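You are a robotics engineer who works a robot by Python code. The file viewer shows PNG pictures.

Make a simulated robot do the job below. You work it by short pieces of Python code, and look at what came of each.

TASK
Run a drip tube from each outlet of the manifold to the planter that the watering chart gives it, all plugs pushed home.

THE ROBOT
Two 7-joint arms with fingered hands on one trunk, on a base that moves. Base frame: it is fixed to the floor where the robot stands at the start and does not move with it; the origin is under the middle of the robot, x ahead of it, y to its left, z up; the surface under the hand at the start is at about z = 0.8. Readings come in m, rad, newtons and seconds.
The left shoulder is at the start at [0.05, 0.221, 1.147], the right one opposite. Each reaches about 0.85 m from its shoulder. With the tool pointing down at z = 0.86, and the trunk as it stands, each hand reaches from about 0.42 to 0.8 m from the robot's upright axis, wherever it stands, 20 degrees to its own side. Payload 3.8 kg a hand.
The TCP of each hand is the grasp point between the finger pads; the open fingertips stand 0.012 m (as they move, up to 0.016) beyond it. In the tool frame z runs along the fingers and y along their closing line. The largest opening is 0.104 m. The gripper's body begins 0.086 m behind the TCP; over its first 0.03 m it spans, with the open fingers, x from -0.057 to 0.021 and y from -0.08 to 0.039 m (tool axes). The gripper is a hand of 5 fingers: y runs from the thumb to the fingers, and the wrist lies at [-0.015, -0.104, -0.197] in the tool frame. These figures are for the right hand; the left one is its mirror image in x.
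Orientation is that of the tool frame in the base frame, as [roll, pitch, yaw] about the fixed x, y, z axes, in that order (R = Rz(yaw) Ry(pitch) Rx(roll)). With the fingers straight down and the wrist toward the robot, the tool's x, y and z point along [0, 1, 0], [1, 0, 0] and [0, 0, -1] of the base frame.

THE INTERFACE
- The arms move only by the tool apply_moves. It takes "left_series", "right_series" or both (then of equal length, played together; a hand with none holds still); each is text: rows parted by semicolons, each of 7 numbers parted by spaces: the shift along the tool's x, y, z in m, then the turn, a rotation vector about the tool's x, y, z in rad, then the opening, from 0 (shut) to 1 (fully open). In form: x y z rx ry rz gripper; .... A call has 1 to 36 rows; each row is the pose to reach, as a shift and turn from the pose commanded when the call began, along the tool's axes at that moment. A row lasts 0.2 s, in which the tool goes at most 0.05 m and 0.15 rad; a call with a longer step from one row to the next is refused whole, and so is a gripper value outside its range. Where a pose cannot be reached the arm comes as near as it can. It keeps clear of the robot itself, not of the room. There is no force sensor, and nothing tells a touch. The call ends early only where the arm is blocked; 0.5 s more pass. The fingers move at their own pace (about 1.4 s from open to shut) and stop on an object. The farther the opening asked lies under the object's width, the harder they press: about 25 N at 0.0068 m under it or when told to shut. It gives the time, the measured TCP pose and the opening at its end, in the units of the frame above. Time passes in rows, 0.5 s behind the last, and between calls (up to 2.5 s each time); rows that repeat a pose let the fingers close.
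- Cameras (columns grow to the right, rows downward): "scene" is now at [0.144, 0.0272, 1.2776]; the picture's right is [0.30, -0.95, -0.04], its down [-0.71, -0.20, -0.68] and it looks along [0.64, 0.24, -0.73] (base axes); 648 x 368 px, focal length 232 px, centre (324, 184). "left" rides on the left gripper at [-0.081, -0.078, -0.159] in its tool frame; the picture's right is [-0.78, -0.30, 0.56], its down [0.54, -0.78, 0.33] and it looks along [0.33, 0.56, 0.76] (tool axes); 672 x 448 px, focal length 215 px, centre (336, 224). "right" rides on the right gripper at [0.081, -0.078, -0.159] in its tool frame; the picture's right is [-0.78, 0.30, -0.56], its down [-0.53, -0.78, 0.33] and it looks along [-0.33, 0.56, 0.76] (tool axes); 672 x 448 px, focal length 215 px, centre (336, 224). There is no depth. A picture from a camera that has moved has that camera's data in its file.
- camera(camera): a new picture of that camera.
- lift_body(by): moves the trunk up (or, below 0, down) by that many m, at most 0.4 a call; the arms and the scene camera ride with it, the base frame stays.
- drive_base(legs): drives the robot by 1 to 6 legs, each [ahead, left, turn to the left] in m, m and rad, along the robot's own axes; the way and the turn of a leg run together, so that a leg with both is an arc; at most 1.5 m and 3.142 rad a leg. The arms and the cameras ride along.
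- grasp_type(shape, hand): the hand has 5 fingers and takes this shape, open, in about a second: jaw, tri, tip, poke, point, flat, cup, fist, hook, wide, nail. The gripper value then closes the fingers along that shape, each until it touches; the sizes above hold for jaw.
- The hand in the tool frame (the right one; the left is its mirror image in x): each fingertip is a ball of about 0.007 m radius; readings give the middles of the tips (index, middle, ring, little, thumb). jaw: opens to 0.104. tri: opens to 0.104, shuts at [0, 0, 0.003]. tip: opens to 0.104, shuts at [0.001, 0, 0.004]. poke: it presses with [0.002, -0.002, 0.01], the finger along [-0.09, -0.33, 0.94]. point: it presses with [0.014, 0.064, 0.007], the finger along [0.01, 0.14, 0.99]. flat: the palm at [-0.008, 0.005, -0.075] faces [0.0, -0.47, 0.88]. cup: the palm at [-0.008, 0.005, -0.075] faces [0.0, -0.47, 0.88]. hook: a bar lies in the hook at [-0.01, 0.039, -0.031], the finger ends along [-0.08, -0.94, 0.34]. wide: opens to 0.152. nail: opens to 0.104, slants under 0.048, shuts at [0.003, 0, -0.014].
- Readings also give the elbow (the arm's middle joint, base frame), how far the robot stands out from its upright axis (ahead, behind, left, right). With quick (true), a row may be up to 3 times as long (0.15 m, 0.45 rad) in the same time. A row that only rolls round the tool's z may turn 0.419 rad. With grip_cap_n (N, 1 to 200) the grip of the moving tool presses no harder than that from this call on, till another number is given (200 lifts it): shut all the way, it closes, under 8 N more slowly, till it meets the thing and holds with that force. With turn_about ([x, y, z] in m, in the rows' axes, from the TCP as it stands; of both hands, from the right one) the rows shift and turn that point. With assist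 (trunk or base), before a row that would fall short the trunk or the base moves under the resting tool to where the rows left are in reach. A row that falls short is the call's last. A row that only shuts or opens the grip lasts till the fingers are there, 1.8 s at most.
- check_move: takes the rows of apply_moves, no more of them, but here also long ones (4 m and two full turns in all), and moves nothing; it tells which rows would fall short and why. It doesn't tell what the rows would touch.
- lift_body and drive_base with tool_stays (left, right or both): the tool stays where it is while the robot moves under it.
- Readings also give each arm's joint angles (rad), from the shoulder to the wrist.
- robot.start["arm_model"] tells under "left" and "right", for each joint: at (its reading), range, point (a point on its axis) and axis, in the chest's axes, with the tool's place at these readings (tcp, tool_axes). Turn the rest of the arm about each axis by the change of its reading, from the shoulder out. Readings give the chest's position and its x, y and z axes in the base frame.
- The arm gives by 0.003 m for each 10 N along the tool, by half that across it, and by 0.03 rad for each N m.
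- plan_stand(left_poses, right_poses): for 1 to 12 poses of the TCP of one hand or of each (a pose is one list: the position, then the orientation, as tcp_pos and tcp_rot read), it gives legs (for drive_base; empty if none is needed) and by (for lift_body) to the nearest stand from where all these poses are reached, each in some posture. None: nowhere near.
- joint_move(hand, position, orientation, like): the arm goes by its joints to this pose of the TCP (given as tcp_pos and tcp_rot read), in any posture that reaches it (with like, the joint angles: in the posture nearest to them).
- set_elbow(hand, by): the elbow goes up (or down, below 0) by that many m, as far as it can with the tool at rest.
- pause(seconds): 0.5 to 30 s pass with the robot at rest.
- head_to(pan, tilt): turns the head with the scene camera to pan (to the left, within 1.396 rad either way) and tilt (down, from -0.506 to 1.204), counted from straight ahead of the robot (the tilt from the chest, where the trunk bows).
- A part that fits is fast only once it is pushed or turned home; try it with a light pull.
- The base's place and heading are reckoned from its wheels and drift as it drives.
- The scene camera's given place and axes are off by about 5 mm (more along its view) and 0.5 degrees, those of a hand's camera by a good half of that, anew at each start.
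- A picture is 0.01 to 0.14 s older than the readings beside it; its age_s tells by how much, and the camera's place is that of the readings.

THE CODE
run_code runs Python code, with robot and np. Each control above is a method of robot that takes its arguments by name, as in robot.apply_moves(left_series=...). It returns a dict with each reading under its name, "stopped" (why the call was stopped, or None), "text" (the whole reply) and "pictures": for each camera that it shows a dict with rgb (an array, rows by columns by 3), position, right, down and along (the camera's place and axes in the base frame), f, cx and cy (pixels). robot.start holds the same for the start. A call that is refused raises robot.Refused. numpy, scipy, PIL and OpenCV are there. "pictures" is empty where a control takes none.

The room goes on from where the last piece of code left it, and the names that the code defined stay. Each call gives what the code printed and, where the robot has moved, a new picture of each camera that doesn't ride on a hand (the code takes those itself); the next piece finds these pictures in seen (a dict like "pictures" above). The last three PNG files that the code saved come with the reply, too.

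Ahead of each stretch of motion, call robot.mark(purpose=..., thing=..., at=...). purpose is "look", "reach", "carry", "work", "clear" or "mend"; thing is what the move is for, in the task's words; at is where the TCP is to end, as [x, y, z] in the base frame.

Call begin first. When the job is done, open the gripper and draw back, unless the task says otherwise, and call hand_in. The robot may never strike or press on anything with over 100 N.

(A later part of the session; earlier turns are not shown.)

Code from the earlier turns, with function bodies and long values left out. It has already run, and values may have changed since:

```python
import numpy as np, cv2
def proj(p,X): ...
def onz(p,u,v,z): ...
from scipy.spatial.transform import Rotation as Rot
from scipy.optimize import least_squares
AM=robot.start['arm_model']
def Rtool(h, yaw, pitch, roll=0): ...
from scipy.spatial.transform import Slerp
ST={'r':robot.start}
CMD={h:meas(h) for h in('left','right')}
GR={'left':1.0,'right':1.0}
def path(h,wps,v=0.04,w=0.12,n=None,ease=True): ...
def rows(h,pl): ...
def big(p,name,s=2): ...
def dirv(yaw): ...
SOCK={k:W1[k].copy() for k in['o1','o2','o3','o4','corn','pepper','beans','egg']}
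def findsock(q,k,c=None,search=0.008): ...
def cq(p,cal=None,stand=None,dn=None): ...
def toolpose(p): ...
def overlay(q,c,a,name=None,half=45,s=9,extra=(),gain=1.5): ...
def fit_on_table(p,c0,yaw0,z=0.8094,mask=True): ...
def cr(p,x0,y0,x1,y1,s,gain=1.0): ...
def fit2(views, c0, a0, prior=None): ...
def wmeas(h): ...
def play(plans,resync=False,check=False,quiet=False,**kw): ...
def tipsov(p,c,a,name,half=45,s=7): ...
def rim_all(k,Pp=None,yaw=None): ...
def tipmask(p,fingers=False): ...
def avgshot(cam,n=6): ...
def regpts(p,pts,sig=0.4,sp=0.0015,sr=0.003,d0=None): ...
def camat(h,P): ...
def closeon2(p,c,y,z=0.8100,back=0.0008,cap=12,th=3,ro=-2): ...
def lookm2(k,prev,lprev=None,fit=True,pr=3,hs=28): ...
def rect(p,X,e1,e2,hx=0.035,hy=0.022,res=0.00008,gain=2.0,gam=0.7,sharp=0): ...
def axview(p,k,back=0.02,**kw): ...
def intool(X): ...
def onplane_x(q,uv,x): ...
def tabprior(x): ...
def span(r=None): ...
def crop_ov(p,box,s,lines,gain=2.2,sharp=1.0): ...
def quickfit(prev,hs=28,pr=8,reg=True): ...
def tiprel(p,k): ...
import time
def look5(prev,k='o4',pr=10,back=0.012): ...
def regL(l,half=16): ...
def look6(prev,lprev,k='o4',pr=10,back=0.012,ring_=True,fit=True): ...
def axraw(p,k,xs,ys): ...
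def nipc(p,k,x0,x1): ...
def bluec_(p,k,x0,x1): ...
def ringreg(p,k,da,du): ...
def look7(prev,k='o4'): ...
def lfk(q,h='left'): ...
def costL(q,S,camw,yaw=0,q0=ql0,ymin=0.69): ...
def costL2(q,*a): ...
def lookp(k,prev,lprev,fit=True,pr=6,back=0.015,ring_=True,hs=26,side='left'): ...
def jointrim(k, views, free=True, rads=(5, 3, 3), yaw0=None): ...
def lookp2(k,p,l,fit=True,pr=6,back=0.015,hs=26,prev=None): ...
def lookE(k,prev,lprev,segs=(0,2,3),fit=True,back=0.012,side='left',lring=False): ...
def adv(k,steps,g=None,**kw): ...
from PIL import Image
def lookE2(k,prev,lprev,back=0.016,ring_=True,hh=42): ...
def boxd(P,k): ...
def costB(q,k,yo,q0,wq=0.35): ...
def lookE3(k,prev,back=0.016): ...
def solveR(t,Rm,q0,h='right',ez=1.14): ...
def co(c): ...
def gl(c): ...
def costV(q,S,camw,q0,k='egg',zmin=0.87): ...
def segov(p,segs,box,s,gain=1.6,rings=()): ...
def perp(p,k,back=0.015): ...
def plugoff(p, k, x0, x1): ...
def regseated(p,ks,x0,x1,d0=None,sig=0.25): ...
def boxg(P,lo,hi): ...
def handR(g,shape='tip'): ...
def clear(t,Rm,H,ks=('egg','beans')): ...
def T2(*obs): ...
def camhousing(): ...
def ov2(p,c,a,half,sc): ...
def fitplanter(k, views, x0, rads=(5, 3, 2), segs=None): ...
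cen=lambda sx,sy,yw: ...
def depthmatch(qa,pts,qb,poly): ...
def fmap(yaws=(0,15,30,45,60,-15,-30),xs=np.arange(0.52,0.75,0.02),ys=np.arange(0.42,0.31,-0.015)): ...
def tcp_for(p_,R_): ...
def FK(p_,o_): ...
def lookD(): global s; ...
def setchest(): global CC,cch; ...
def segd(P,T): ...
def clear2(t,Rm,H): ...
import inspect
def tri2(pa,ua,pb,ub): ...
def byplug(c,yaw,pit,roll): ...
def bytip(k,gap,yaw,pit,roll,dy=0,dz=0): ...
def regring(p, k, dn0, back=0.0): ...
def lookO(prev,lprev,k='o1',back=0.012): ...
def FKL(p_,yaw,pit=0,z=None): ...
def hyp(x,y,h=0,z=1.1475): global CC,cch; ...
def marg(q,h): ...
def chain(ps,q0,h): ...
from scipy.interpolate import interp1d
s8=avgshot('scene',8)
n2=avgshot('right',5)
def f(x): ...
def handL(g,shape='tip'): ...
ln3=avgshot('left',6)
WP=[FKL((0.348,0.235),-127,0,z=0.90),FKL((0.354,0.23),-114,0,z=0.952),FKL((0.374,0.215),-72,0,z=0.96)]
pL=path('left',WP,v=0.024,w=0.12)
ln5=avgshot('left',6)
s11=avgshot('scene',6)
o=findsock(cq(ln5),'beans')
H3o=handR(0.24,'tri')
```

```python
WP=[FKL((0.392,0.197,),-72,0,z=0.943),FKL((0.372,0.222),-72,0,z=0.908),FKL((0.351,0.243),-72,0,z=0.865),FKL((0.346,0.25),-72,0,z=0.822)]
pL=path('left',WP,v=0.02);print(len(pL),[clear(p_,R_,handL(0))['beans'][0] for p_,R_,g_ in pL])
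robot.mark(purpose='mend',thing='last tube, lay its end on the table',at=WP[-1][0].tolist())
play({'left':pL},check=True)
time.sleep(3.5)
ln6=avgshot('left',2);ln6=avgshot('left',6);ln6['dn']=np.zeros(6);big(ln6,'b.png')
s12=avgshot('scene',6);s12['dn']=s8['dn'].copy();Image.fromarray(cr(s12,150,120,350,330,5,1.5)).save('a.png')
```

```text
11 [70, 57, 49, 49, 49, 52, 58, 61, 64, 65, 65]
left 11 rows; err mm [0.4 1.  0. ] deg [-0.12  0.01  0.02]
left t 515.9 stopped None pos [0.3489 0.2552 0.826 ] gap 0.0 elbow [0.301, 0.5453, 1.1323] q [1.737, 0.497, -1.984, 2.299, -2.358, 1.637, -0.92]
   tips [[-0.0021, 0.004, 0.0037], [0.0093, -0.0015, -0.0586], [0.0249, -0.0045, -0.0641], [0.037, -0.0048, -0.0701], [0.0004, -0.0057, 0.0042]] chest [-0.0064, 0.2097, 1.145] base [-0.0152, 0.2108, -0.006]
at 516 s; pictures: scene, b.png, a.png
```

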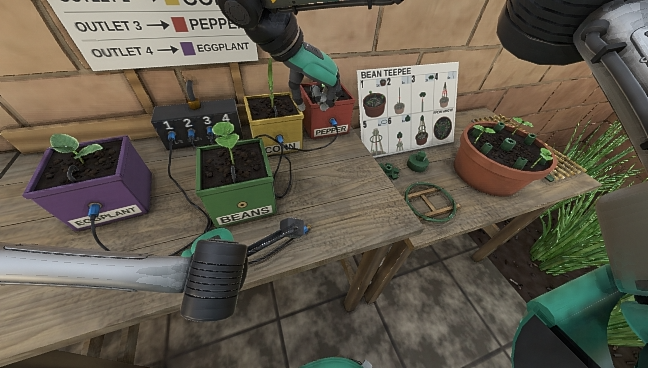

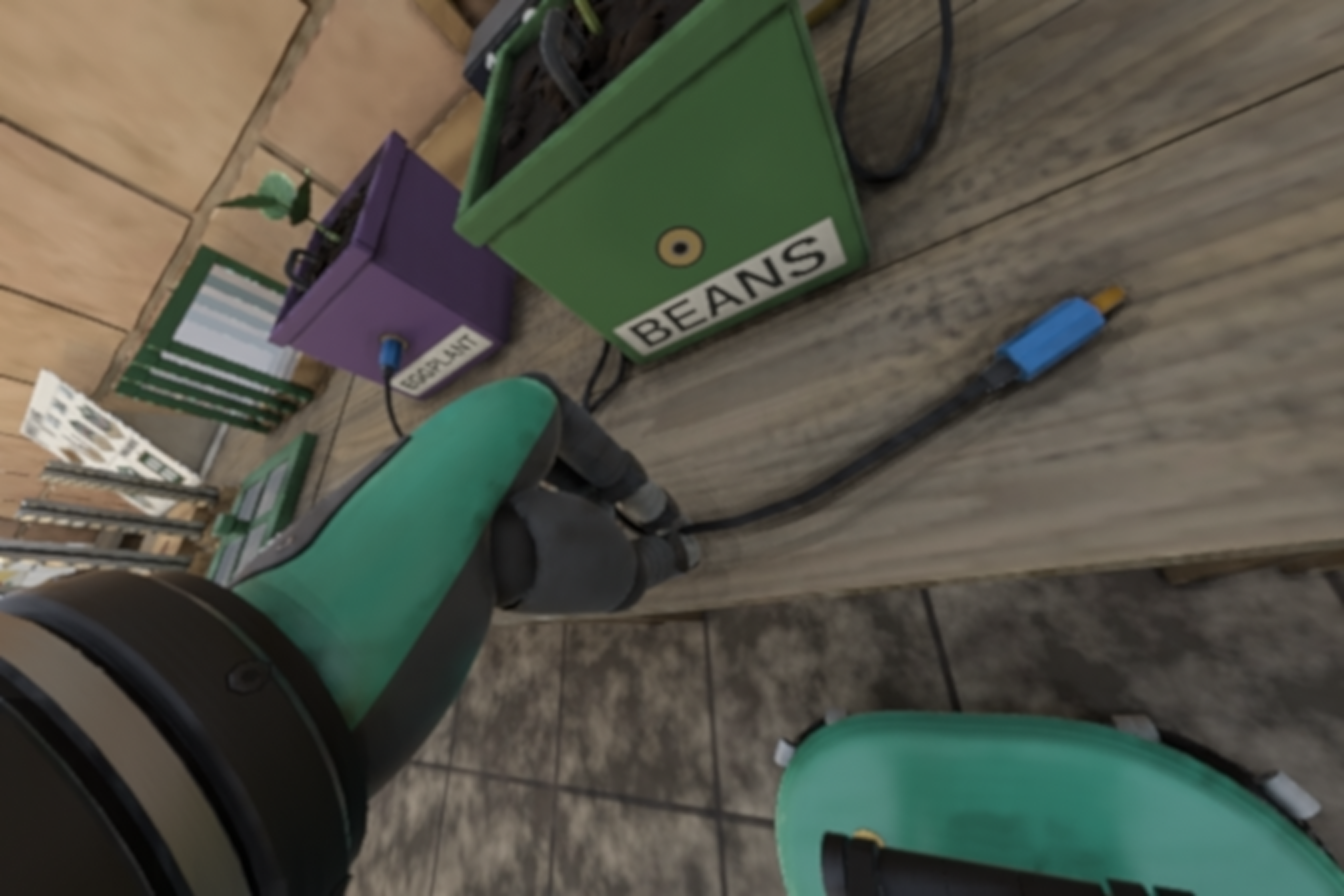

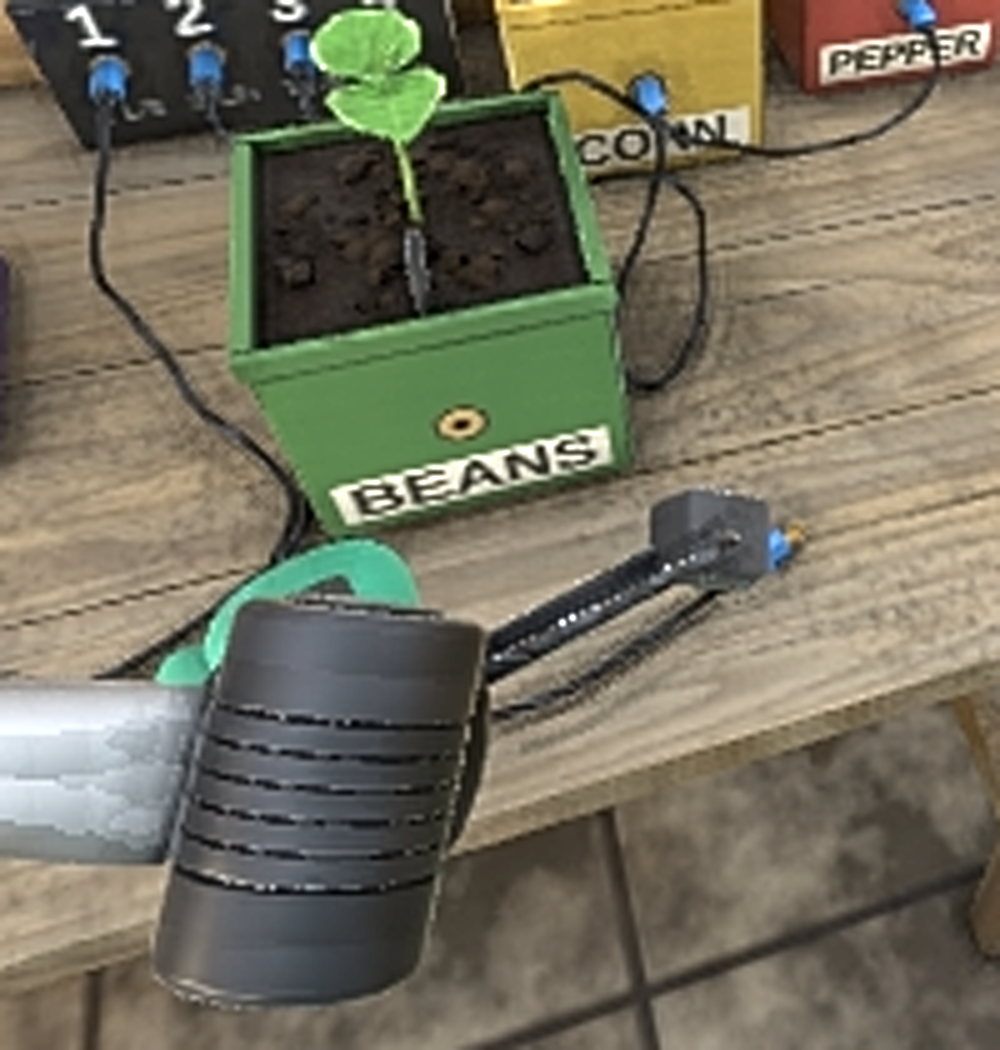

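```python
o=findsock(cq(ln6),'beans');print(o[0]-proj(cq(ln6),SOCK['beans']),o[1]);regpts(ln6,[(SOCK['beans'],o[0])],sig=0.3,sp=0.0006,sr=0.002)
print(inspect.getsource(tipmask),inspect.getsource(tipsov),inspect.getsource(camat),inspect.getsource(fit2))
c=onz(cq(ln6),1052/2,339/2,0.8082);nn=onz(cq(ln6),1123/2,294/2,0.8082);y0=np.degrees(np.arctan2(*(nn-c)[1::-1]));print(c,y0)
cD1,yD1,cost=fit_on_table(ln6,c,y0,z=0.8082);print(cD1,yD1,cost)
Image.fromarray(overlay(cq(ln6),cD1,dirv(yD1),half=45,s=7,gain=1.8)).save('a.png')
```

```text
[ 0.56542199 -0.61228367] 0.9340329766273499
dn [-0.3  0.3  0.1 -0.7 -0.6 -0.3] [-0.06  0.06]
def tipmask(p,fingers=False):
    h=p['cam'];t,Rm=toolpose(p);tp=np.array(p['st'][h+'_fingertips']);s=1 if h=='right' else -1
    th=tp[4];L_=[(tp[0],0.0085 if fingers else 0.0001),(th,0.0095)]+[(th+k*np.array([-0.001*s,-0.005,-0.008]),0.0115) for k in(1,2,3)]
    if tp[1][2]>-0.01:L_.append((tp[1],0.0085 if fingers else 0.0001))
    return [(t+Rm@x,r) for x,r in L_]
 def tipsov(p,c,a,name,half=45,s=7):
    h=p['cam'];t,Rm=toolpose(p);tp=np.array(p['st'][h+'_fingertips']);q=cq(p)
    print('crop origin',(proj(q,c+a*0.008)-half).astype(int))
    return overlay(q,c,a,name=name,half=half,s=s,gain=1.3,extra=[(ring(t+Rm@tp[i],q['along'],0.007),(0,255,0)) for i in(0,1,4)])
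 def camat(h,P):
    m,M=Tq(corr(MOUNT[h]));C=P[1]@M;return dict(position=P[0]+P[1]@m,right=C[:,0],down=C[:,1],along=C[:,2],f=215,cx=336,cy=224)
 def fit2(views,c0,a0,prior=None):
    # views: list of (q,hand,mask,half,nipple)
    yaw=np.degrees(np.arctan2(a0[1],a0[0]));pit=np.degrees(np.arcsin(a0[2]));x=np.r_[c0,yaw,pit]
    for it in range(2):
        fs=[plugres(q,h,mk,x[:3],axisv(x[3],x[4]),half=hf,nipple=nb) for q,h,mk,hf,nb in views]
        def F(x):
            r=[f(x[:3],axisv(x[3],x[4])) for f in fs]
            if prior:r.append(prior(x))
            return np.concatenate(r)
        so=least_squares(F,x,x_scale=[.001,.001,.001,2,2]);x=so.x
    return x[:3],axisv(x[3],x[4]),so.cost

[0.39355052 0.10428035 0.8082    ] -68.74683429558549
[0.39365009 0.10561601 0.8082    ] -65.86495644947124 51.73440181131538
at 516 s; pictures: a.png
```

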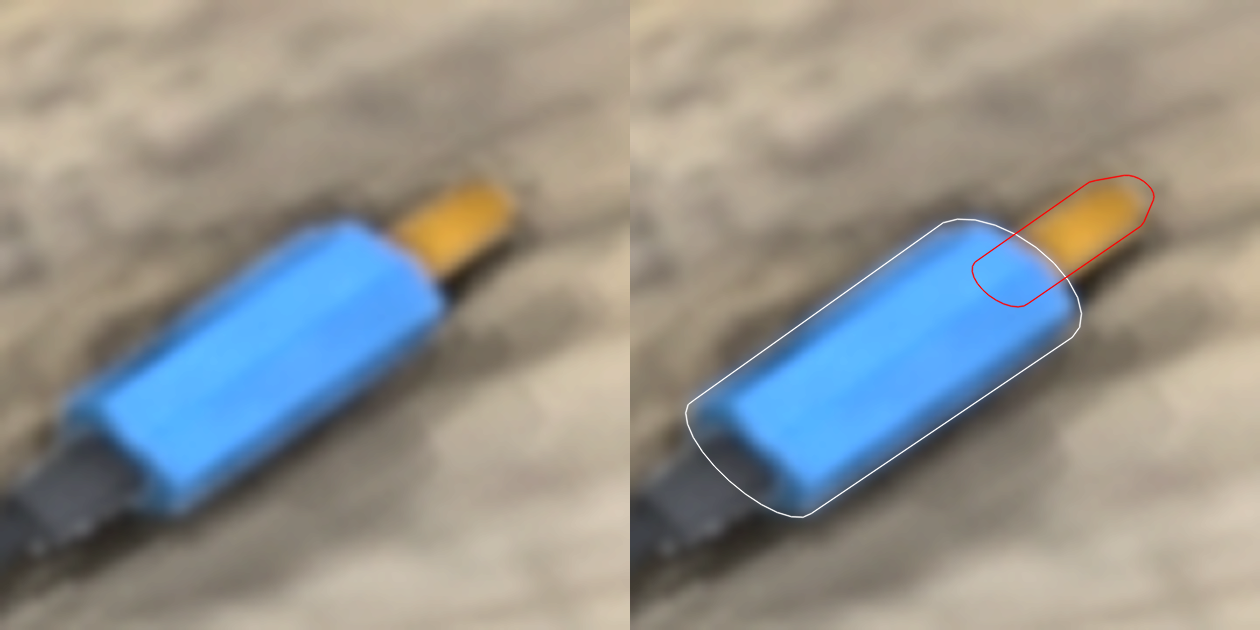

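```python
setchest();HL3=handL(0.13,'tri')
ql=np.array(ST['r']['left_joint angles']);qr=np.array(ST['r']['right_joint angles'])
print('fk err',(wmeas('left')[0]-lfk(ql,'left')[0]).round(4),(wmeas('right')[0]-lfk(qr,'right')[0]).round(4))
LPs=[(np.array([0.3937,0.1056,0.81]),Rtool('left',-66,3,2)),(np.array([0.385,0.14,0.825]),Rtool('left',-45,5,-2)),(np.array([0.395,0.19,0.848]),Rtool('left',-18,8,-5)),(np.array([0.428,0.217,0.864]),Rtool('left',0,12,-6)),(np.array([0.452,0.217,0.866]),Rtool('left',0,12,-6))]
LP=[];q_=ql
for t_,R_ in LPs:
    q_,e,js=solveR(t_,R_,q_,'left',ez=1.14);P=t_+HL3[:,:3]@R_.T
    print(q_.round(2),round(e,4),round(marg(q_,'left'),2),clear(t_,R_,HL3,ks=('beans',))['beans'],'cam',P[18].round(3),'wrist',P[17].round(3),'elb',js[3].round(2))
    LP.append(np.array([P[18],P[17],P[16],js[4],(js[4]+js[5])/2,js[5]]))
LPall=np.vstack(LP);LPins=np.vstack(LP[3:]);rgR=np.array(AM['right']['range']);HR0=handR(0.1,'tip');offR=wmeas('right')[0]-lfk(qr,'right')[0]
def costVR(q,S,camw,q0,LPx,ubox):
    t,Rm,js=lfk(q,'right');t=t+offR;cam=camat('right',(t,Rm));v=S-cam['position'];z=v@cam['along']
    u=np.array([v@cam['right'],v@cam['down']])/max(z,0.02)*215+[336,224]
    P=t+HR0[:,:3]@Rm.T;d=np.minimum(np.minimum(boxd(P,'beans'),boxd(P,'corn')),boxd(P,'pepper'))-HR0[:,3]
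    fa=np.array([js[4]+(js[5]-js[4])*w for w in (0,0.5,1)]+[P[-1],P[-2],P[0],P[4]]);dd=np.linalg.norm(fa[:,None]-LPx[None],axis=2).ravel()
    return np.r_[(cam['position']-camw)*[40,12,20],0.25*(q-q0),max(0,ubox[0]-u[0])/15,max(0,u[0]-ubox[1])/15,max(0,ubox[2]-u[1])/15,max(0,u[1]-ubox[3])/15,np.maximum(0,0.85-P[:,2]+HR0[:,3])*100,np.maximum(0,0.05-d)*100,
      np.maximum(0,0.13-dd)*40,np.maximum(0,abs(q-rgR.mean(1))/((rgR[:,1]-rgR[:,0])/2)-0.88)*30,max(0,0.45-q[5])*30,max(0,1.08-js[3][2])*30,np.maximum(0,0.24-P[:,0])*50]
rng=np.random.default_rng(0);res=[]
for i in range(14):
    q0=np.clip(qr+rng.normal(0,0.5,7)*(i>0),rgR[:,0]+0.1,rgR[:,1]-0.1);ub=[(70,270,70,380),(70,600,60,150)][i%2]
    so=least_squares(costVR,q0,args=(SOCK['beans'],np.array([0.40,-0.10,0.95]),qr,LPall,ub),max_nfev=60);t_,R_,js=lfk(so.x,'right');t_=t_+offR;cam=camat('right',(t_,R_));v=SOCK['beans']-cam['position']
    res.append((so.cost,t_,R_,so.x));print(round(so.cost,2),so.x.round(2),'tcp',t_.round(3),'cam',cam['position'].round(3),'uv',proj(cam,SOCK['beans']).round(),'angle',np.degrees(np.arctan2(v[1],-v[2])).round(),'rot',np.degrees(Rot.from_matrix(R_@CMD['right'][1].T).magnitude()).round())
```

```text
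fk err [-0.0006 -0.     -0.0003] [-0.0013 -0.0003  0.0005]
[ 1.76 -0.06 -2.    1.74 -2.16  1.56 -0.78] 0.0 0.34 (35, 3) cam [ 0.339 -0.004  0.983] wrist [0.282 0.084 1.002] elb [0.32 0.38 1.14]
[ 1.76  0.01 -1.93  1.77 -2.    1.69 -0.51] 0.0 0.31 (33, 5) cam [0.378 0.032 1.007] wrist [0.294 0.094 1.023] elb [0.32 0.4  1.14]
[ 1.75  0.13 -1.85  1.79 -1.84  1.82 -0.18] 0.0 0.19 (39, 5) cam [0.432 0.103 1.037] wrist [0.328 0.121 1.049] elb [0.32 0.44 1.14]
[ 1.75  0.18 -1.81  1.69 -1.78  1.87  0.01] 0.0 0.14 (17, 0) cam [0.477 0.149 1.059] wrist [0.372 0.133 1.063] elb [0.32 0.45 1.14]
[ 1.75  0.17 -1.8   1.6  -1.8   1.86 -0.06] 0.0 0.15 (-7, 0) cam [0.501 0.149 1.061] wrist [0.396 0.133 1.065] elb [0.32 0.45 1.14]
1.79 [ 1.75  1.54 -2.07  2.19 -2.47  0.45 -0.83] tcp [ 0.461 -0.038  0.862] cam [ 0.399 -0.091  1.04 ] uv [142. 381.] angle 60.0 rot 64.0
22.31 [ 2.17 -0.07 -2.28  1.26 -0.38  1.63 -2.13] tcp [0.323 0.255 0.966] cam [0.46  0.351 1.065] uv [455. 102.] angle -34.0 rot 110.0
21.79 [ 1.97  0.43 -2.5   1.62 -1.07  1.99 -2.17] tcp [ 0.276 -0.07   0.896] cam [0.395 0.084 0.875] uv [373. 245.] angle 85.0 rot 121.0
0.22 [ 1.88  1.54 -2.25  1.96 -0.6   1.36 -2.07] tcp [ 0.25  -0.004  0.907] cam [ 0.399 -0.12   0.958] uv [70. 60.] angle 74.0 rot 108.0
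33.2 [ 2.04  0.66 -2.78  2.02 -2.39  2.01 -0.43] tcp [ 0.399 -0.238  0.859] cam [ 0.434 -0.048  0.887] uv [356. 212.] angle 85.0 rot 55.0
0.21 [ 1.75  1.1  -1.95  1.62 -0.59  0.66  1.19] tcp [0.535 0.005 0.862] cam [ 0.401 -0.109  0.947] uv [344. 106.] angle 76.0 rot 177.0
0.25 [ 1.62  1.18 -1.91  1.54  0.67  1.06  0.36] tcp [0.546 0.007 1.012] cam [ 0.401 -0.107  0.95 ] uv [ 70. 192.] angle 75.0 rot 164.0
0.2 [ 2.02  1.04 -2.26  1.69 -0.6   0.55  1.09] tcp [0.536 0.002 0.861] cam [ 0.401 -0.11   0.948] uv [382. 110.] angle 76.0 rot 168.0
0.15 [ 2.    1.5  -2.18  2.16 -1.01  1.32 -0.78] tcp [0.283 0.012 0.878] cam [ 0.404 -0.119  0.957] uv [ 70. 380.] angle 74.0 rot 78.0
0.25 [ 1.8   1.19 -2.11  1.59  0.75  1.    0.22] tcp [ 5.53e-01 -1.00e-03  1.01e+00] cam [ 0.401 -0.108  0.95 ] uv [ 72. 150.] angle 75.0 rot 163.0
0.22 [ 1.86  1.15 -2.1   1.64 -0.04  0.56  0.8 ] tcp [ 0.557 -0.001  0.904] cam [ 0.401 -0.11   0.949] uv [270.  90.] angle 75.0 rot 172.0
0.27 [ 1.98  1.27 -2.26  1.7   0.82  0.88 -0.06] tcp [ 0.558 -0.022  1.022] cam [ 0.401 -0.114  0.951] uv [70. 61.] angle 75.0 rot 164.0
1.7 [ 0.38  1.37 -0.54  1.89 -1.49  0.45 -2.65] tcp [ 0.49  -0.062  0.859] cam [ 0.403 -0.098  1.029] uv [ 70. 239.] angle 62.0 rot 90.0
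0.25 [ 1.79  1.2  -2.09  1.59  0.74  0.98  0.23] tcp [ 5.530e-01 -1.000e-03  1.008e+00] cam [ 0.401 -0.108  0.95 ] uv [ 77. 150.] angle 75.0 rot 163.0
at 516 s; pictures: none, as the robot has not moved
```

```python
A=np.array([(545,430),(562,520),(563,620),(578,690),(560,735),(510,758),(440,767),(380,785),(320,825),(270,865)])/2
for lp,Bp in((ln5,[(1185,0),(1150,55),(1080,115),(1000,160),(930,180),(880,188),(840,182),(795,168),(765,182)]),(ln3,[(505,68),(535,75),(510,115),(455,135),(400,128),(345,128),(310,150),(312,185),(328,225)])):
    Bp=np.array(Bp)/2;Bd=interp1d(np.arange(len(Bp)),Bp,axis=0)(np.linspace(0,len(Bp)-1,300));PT=[]
    for u in A:
        rs=[tri2(n2,u,lp,b) for b in Bd];i=int(np.argmin([r[1] for r in rs]));PT.append(rs[i][0]);print(rs[i],end=' ')
    print()
Image.fromarray(segov(n2,rim_all('beans')[0],(60,290,380,448),4,gain=1.8)).save('a.png');Image.fromarray(segov(ln3,rim_all('beans')[0],(0,20,310,260),4,gain=1.8)).save('b.png')
```

```text
(array([ 0.637, -0.067,  0.86 ]), 0.0) (array([0.591, 0.   , 0.869]), 0.0004) (array([0.565, 0.069, 0.901]), 0.0003) (array([0.548, 0.103, 0.933]), 0.0001) (array([0.553, 0.123, 0.951]), 0.0001) (array([0.57 , 0.137, 0.95 ]), 0.0001) (array([0.595, 0.149, 0.934]), 0.0001) (array([0.614, 0.16 , 0.922]), 0.0058) (array([0.627, 0.17 , 0.915]), 0.0226) (array([0.635, 0.177, 0.913]), 0.0369) 
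(array([ 0.639, -0.066,  0.855]), 0.0076) (array([0.591, 0.   , 0.869]), 0.0003) (array([0.565, 0.069, 0.898]), 0.0003) (array([0.547, 0.103, 0.929]), 0.0002) (array([0.552, 0.123, 0.946]), 0.0002) (array([0.57 , 0.137, 0.948]), 0.0001) (array([0.594, 0.149, 0.934]), 0.0001) (array([0.612, 0.157, 0.926]), 0.0095) (array([0.623, 0.164, 0.927]), 0.0282) (array([0.629, 0.17 , 0.93 ]), 0.0428)
at 516 s; pictures: a.png, b.png
```

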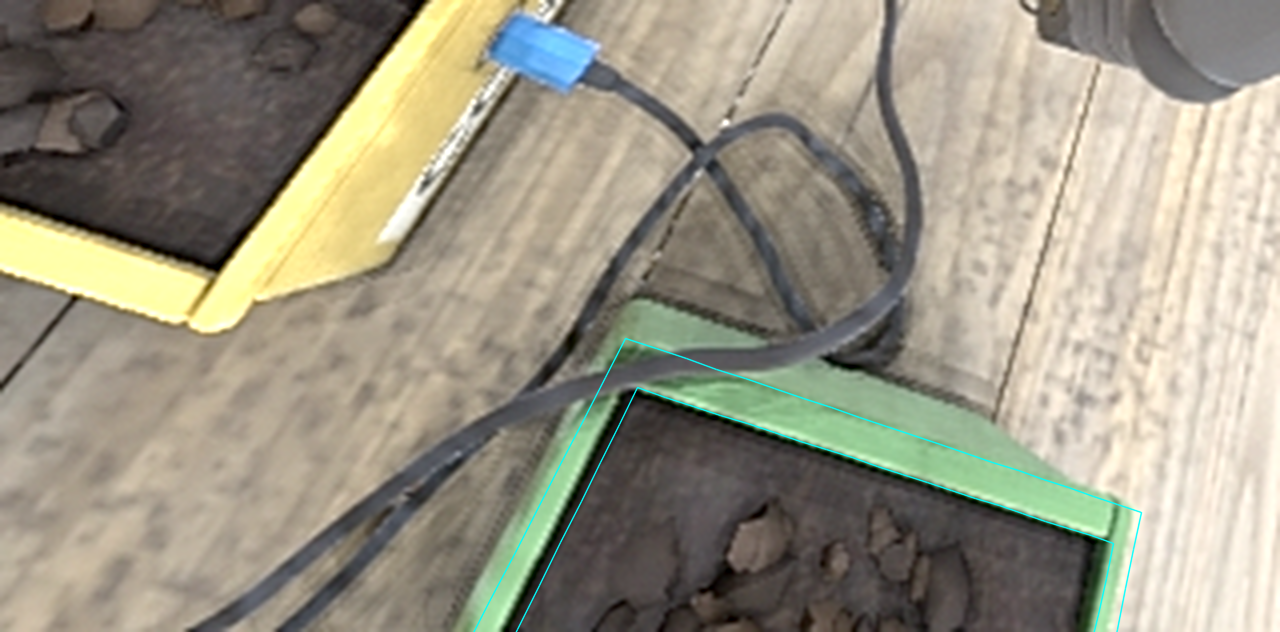

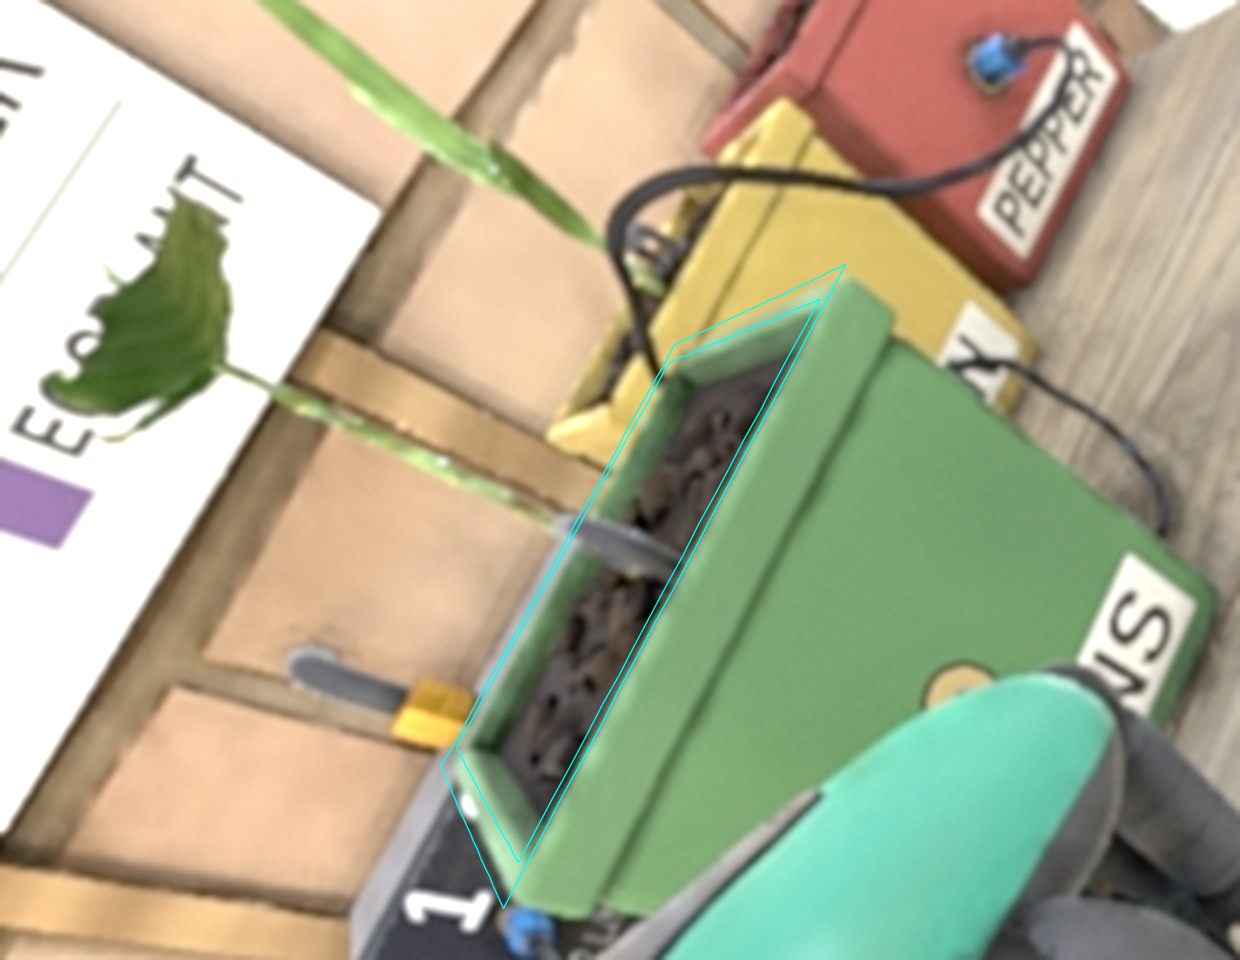

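```python
PT=np.array([(0.591,0,0.869),(0.565,0.069,0.90),(0.548,0.103,0.931),(0.553,0.123,0.949),(0.57,0.137,0.949),(0.595,0.149,0.934),(0.62,0.165,0.915),(0.645,0.19,0.89),(0.68,0.23,0.862),(0.72,0.268,0.852)])
PTd=interp1d(np.arange(len(PT)),PT,axis=0)(np.linspace(0,len(PT)-1,40))
HRb=handR(0.06,'tip');LEAF=np.array([[0.53,0.215,1.0]])
def costBR(q,q0,wq=0.3,yo=0.005):
    t,Rm,js=lfk(q,'right');t=t+offR;P=t+HRb[:,:3]@Rm.T;d=boxd(P,'beans')-HRb[:,3];L=t-SOCK['beans']
    fa=np.array([js[3]+(js[5]-js[3])*u for u in (0.2,0.4,0.6,0.8,1)]+[P[-1],P[-2],P[-3]])
    dd=np.linalg.norm(fa[:,None]-LPins[None],axis=2).ravel();dt=np.linalg.norm(P[:,None]-PTd[None],axis=2).min(1)-HRb[:,3]
    return np.r_[min(d[0],d[1])*400,max(0,0.146-min(P[0,0],P[1,0])+SOCK['beans'][0])*200*0,max(0,0.146-L[0])*400,(L[1]-yo)*60,(t[2]-0.912)*150,np.maximum(0,0.002-d[2:])*400,wq*(q-q0),np.maximum(0,0.13-dd)*40,np.maximum(0,0.02-dt)*100,
        np.maximum(0,boxd(P,'corn')*-1+HRb[:,3]+0.02)*100,np.maximum(0,abs(q-rgR.mean(1))/((rgR[:,1]-rgR[:,0])/2)-0.88)*30,max(0,0.45-q[5])*30,max(0,1.10-js[3][2])*30]
resB=[]
for qv in (res[0][3],res[8][3],qr):
  for i in range(3):
    q0=np.clip(qv+rng.normal(0,0.4,7)*(i>0),rgR[:,0]+0.1,rgR[:,1]-0.1)
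    so=least_squares(costBR,q0,args=(qv,),max_nfev=80);t_,R_,js=lfk(so.x,'right');t_=t_+offR;P=t_+HRb[:,:3]@R_.T
    resB.append((so.cost,t_,R_,so.x));print(round(so.cost,2),so.x.round(2),'tcp',t_.round(3),'z',R_[:,2].round(2),'y',R_[:,1].round(2),'wrist',P[17].round(2),'cam',P[18].round(2),'elb',js[3].round(2))
```

```text
1.6 [ 1.88  0.15 -2.09  0.78 -0.85  1.04 -2.3 ] tcp [0.619 0.211 0.916] z [-0.43  0.51 -0.75] y [ 0.83 -0.1  -0.55] wrist [0.61 0.11 1.11] cam [0.65 0.21 1.13] elb [ 0.32 -0.03  1.17]
44.44 [ 1.21  0.74 -1.29  1.75 -2.74  0.34 -2.86] tcp [0.609 0.191 0.93 ] z [ 0.7   0.19 -0.69] y [0.3  0.8  0.52] wrist [0.45 0.06 1.02] cam [0.41 0.14 0.96] elb [ 0.24 -0.19  1.03]
11.79 [ 1.57  0.77 -1.75  1.41 -0.65  0.61 -0.85] tcp [0.609 0.149 0.905] z [0.52 0.85 0.03] y [-0.26  0.19 -0.95] wrist [ 0.52 -0.03  1.  ] cam [ 0.61 -0.06  0.95] elb [ 0.26 -0.2   1.1 ]
11.71 [ 1.64  0.79 -1.81  1.5  -0.8   0.52 -0.53] tcp [0.61  0.147 0.906] z [ 0.63  0.78 -0.04] y [-0.32  0.22 -0.92] wrist [ 0.51 -0.02  1.02] cam [ 0.59 -0.06  0.96] elb [ 0.26 -0.2   1.11]
48.03 [ 1.47 -0.54 -2.02  0.29 -2.64  1.52  2.87] tcp [0.617 0.2   0.926] z [ 0.28 -0.96  0.1 ] y [ 0.8   0.18 -0.57] wrist [0.49 0.37 0.98] cam [0.45 0.33 0.89] elb [0.26 0.16 1.07]
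14.02 [ 1.77  0.65 -2.28  1.4   1.16  0.45  2.6 ] tcp [0.617 0.151 0.906] z [0.11 0.99 0.08] y [ 0.83 -0.04 -0.56] wrist [ 0.5  -0.04  0.94] cam [ 0.57 -0.03  1.01] elb [ 0.28 -0.18  1.13]
20.57 [ 1.58  0.49 -1.41  1.21 -1.4   1.32  0.83] tcp [0.606 0.136 0.91 ] z [ 0.62  0.24 -0.75] y [-0.77  0.37 -0.52] wrist [0.57 0.06 1.12] cam [ 0.55 -0.02  1.05] elb [ 0.3  -0.13  1.11]
2.47 [ 2.06 -0.16 -2.31  0.9  -1.15  1.32 -0.61] tcp [0.608 0.229 0.919] z [ 0.23  0.34 -0.91] y [ 0.05 -0.94 -0.34] wrist [0.54 0.26 1.13] cam [0.65 0.25 1.13] elb [0.31 0.05 1.22]
1.39 [ 1.91  0.13 -2.16  0.77 -0.77  1.03 -2.32] tcp [0.619 0.211 0.916] z [-0.43  0.51 -0.75] y [ 0.83 -0.1  -0.55] wrist [0.61 0.11 1.12] cam [0.65 0.21 1.13] elb [ 0.32 -0.03  1.18]
at 516 s; pictures: none, as the robot has not moved
```

```python
qB=resB[8][3];res2=[]
for camw in([0.41,-0.12,0.98],[0.41,-0.18,0.99]):
  for q0,ub in((res[0][3],(60,280,70,390)),(qB,(60,280,70,390)),(qB,(60,610,50,150)),(res[8][3],(60,280,70,390))):
    so=least_squares(costVR,q0,args=(SOCK['beans'],np.array(camw),(qB+qr)/2,LPall,ub),max_nfev=80);t_,R_,js=lfk(so.x,'right');t_=t_+offR;cam=camat('right',(t_,R_));v=SOCK['beans']-cam['position']
    res2.append((so.cost,t_,R_,so.x));print(len(res2)-1,round(so.cost,2),so.x.round(2),'tcp',t_.round(3),'cam',cam['position'].round(3),'uv',proj(cam,SOCK['beans']).round(),'angle',np.degrees(np.arctan2(v[1],-v[2])).round(),'dist',np.linalg.norm(v).round(2),'rot',np.degrees(Rot.from_matrix(R_@CMD['right'][1].T).magnitude()).round(),np.degrees(Rot.from_matrix(R_@resB[8][2].T).magnitude()).round(),np.degrees(Rot.from_matrix(R_@resB[7][2].T).magnitude()).round())
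```

```text
0 0.94 [ 1.98  1.59 -2.26  2.15 -2.16  0.45 -1.07] tcp [ 0.46  -0.059  0.864] cam [ 0.41  -0.119  1.042] uv [147. 390.] angle 62.0 dist 0.38 rot 63.0 52.0 47.0
1 0.84 [ 1.49  1.5  -1.76  1.93 -0.98  0.45 -2.64] tcp [ 0.447 -0.039  0.863] cam [ 0.411 -0.117  1.038] uv [161. 253.] angle 62.0 dist 0.38 rot 87.0 32.0 75.0
2 0.1 [ 1.91  1.52 -2.21  1.92 -0.73  1.4  -2.14] tcp [ 0.26  -0.029  0.897] cam [ 0.41  -0.122  0.982] uv [60. 50.] angle 71.0 dist 0.36 rot 103.0 58.0 86.0
3 0.1 [ 2.01  1.55 -2.15  2.18 -1.12  1.33 -0.9 ] tcp [ 0.29  -0.004  0.878] cam [ 0.41  -0.12   0.979] uv [ 60. 358.] angle 71.0 dist 0.36 rot 71.0 86.0 56.0
4 0.13 [ 1.93  1.67 -2.23  2.13 -0.96  0.52 -1.44] tcp [ 0.41  -0.016  0.892] cam [ 0.411 -0.182  0.994] uv [280. 290.] angle 72.0 dist 0.42 rot 86.0 84.0 66.0
5 0.62 [ 1.99  1.6  -2.26  1.86 -0.94  0.45 -2.64] tcp [ 0.458 -0.11   0.863] cam [ 0.41  -0.181  1.038] uv [115. 303.] angle 66.0 dist 0.44 rot 79.0 37.0 66.0
6 0.1 [ 1.9   1.59 -2.15  1.81 -0.77  1.54 -2.21] tcp [ 0.264 -0.086  0.901] cam [ 0.41 -0.18  0.99] uv [60. 76.] angle 72.0 dist 0.42 rot 101.0 57.0 84.0
7 0.1 [ 2.    1.69 -2.1   2.07 -1.08  1.46 -1.2 ] tcp [ 0.289 -0.064  0.89 ] cam [ 0.41 -0.18  0.99] uv [ 60. 327.] angle 72.0 dist 0.42 rot 74.0 81.0 58.0
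at 516 s; pictures: none, as the robot has not moved
```

```python
PRv=(res2[0][1],res2[0][2]);cam=camat('right',PRv);print([proj(cam,X).round() for X in(SOCK['beans'],SOCK['beans']-[0.05,0,0])])
t,Rm=CMD['left']
pL0=[(t,Rm,0.16)]
sv=GR['left'];GR['left']=0.16
pL1=path('left',[(t+[0.002,-0.005,0.03],Rm,0.25),(np.array([0.372,0.16,0.885]),Rtool('left',-67,3,2),0.6)],v=0.02);GR['left']=sv
pL=pL0+pL1
tr,Rr=CMD['right'];sl=Slerp([0,1],Rot.from_matrix([Rr,PRv[1]]))
pR=path('right',[(np.array([0.50,-0.04,0.96]),sl(0.5).as_matrix(),0.2),(PRv[0],PRv[1],0.12)],n=len(pL));print(len(pL),len(pR))
print([round(float((np.linalg.norm((p_+handR(0.3,'tri')[:,:3]@R_.T)[:,None]-PTd[None],axis=2).min(1)-handR(0.3,'tri')[:,3]).min()*1000)) for p_,R_,g_ in pR])
print([clear(p_,R_,handR(0.3,'tri'),ks=('beans',))['beans'][0] for p_,R_,g_ in pR])
print(clear(*pL[-1][:2],handL(1,'tri'),ks=('beans',)))
n=max(len(pR),len(pL));pR+=[pR[-1]]*(n-len(pR));pL+=[pL[-1]]*(n-len(pL))
print(robot.check_move(left_series=rows('left',pL),right_series=rows('right',pR))['text'][:300])
```

```text
[array([147., 390.]), array([154., 441.])]
10 10
[90, 97, 107, 116, 119, 116, 114, 115, 118, 121]
[124, 133, 144, 154, 160, 165, 171, 177, 180, 181]
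{'beans': (20, 2), 'man': (337, 2), 'o2': (313, 20), 'wall': (419, 2)}
every row is in reach
left fingertips at the last pose, as now bent (base frame): [[0.378, 0.163, 0.882], [0.365, 0.173, 0.944], [0.357, 0.187, 0.949], [0.351, 0.198, 0.953], [0.368, 0.161, 0.881]]
right fingertips at the last pose, as now bent (base frame): [[0.484, -0.062, 0.857], [0.472, -0.066,
at 516 s; pictures: scene
```

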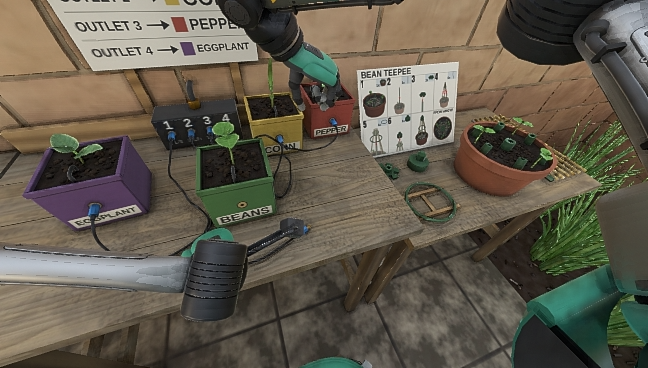

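```python
so=least_squares(costVR,res2[0][3],args=(SOCK['beans'],np.array([0.41,-0.12,0.98]),(qB+qr)/2,LPall,(60,260,70,320)),max_nfev=80);t_,R_,js=lfk(so.x,'right');PRv=(t_+offR,R_);cam=camat('right',PRv)
print(so.x.round(2),PRv[0].round(3),cam['position'].round(3),[proj(cam,X).round() for X in(SOCK['beans'],SOCK['beans']-[0.05,0,0])],np.degrees(Rot.from_matrix(R_@Rr.T).magnitude()))
sl=Slerp([0,1],Rot.from_matrix([Rr,PRv[1]]))
pR=path('right',[(np.array([0.50,-0.04,0.96]),sl(0.5).as_matrix(),0.2),(PRv[0],PRv[1],0.12)],n=10)
GR['left']=0.16;pL1=path('left',[(t+[0.002,-0.005,0.03],Rm,0.25),(np.array([0.372,0.16,0.885]),Rtool('left',-67,3,2),0.6)],n=len(pR)-1);GR['left']=sv;pL=pL0+pL1
assert min(clear(p_,R_,handR(0.3,'tri'),ks=('beans',))['beans'][0] for p_,R_,g_ in pR)>60
robot.mark(purpose='reach',thing='free plug of the last tube, for the beans',at=[0.3937,0.1056,0.81])
play({'left':pL,'right':pR},check=True)
r=robot.grasp_type(shape='tri',hand='left');ST['r']=r;GR['left']=1.0
time.sleep(3)
ln7=avgshot('left',2);ln7=avgshot('left',8);ln7['dn']=ln6['dn'].copy();big(ln7,'b.png')
v1=avgshot('right',6);v1['dn']=np.zeros(6);big(v1,'a.png')
```

```text
[ 1.49  1.5  -1.76  1.93 -0.98  0.45 -2.64] [ 0.447 -0.039  0.863] [ 0.411 -0.117  1.038] [array([161., 253.]), array([148., 291.])] 86.66544127234715
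left 13 rows; err mm [-1.1  0.7 -0.2] deg [ 0.11  0.07 -0.17]
left t 519.0 stopped None pos [0.3728 0.164  0.8848] gap 0.0638 elbow [0.3243, 0.4595, 1.1485] q [1.772, 0.204, -1.794, 2.061, -2.176, 1.768, -0.866]
   tips [[0.0, 0.0384, 0.0035], [0.0093, -0.0039, -0.0484], [0.0246, -0.0066, -0.0546], [0.0355, -0.0085, -0.0619], [-0.0007, -0.04, 0.0033]] chest [-0.0067, 0.2096, 1.145] base [-0.0152, 0.2108, -0.006]
right 13 rows; err mm [-0.8  0.4  1.4] deg [-0.01 -0.08 -0.21]
right t 519.0 stopped None pos [ 0.4475 -0.0357  0.864 ] gap 0.0133 elbow [0.079, -0.3009, 1.1297] q [1.861, 1.491, -2.152, 1.934, -0.942, 0.422, -2.662]
   tips [[0.0092, 0.012, 0.0053], [-0.0095, 0.013, 0.0038], [-0.025, -0.0069, -0.0555], [-0.0363, -0.0073, -0.0609], [-0.0005, -0.0139, 0.0008]] chest [-0.0067, 0.2096, 1.145] base [-0.0152, 0.2108, -0.006]
at 521 s; pictures: scene, b.png, a.png
```

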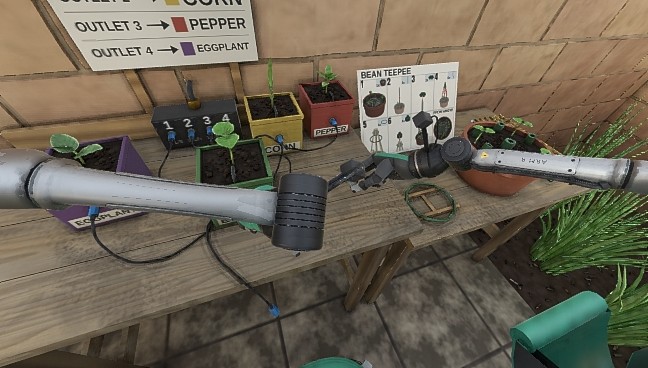

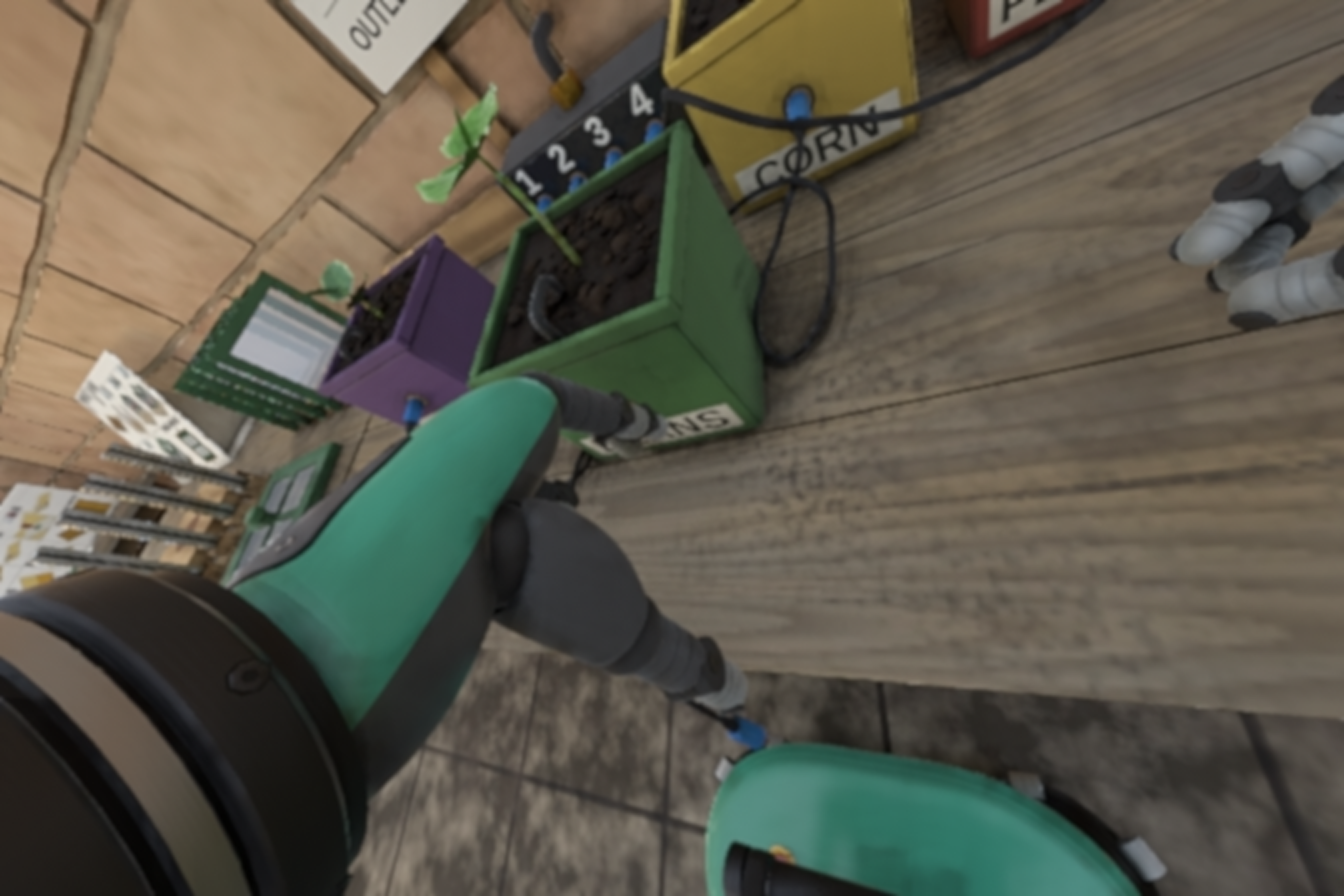

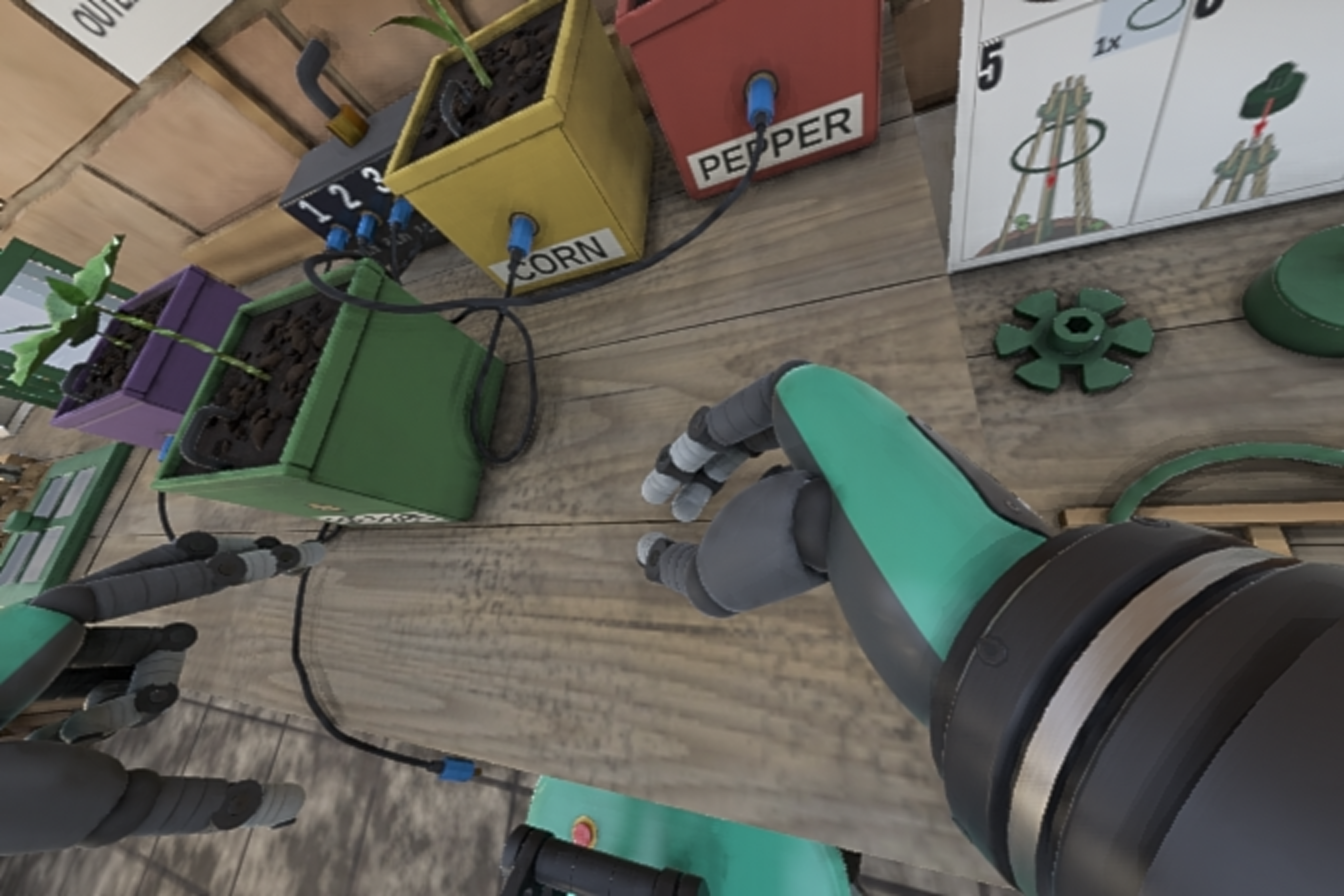

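```python
s13=avgshot('scene',8);s13['dn']=s8['dn'].copy()
o=findsock(cq(v1),'beans');print(o and (o[0]-proj(cq(v1),SOCK['beans']),o[1]))
Image.fromarray(cr(s13,190,210,310,330,9,1.5)).save('a.png');Image.fromarray(segov(v1,rim_all('beans')[0]+[(np.array([0.318,0.3,0.801]),np.array([0.318,0.0,0.801]))],(70,220,270,410),6,rings=('beans',))).save('b.png')
```

```text
(array([-0.10908892,  0.58928355]), 0.5479246973991394)
at 521 s; pictures: a.png, b.png
```

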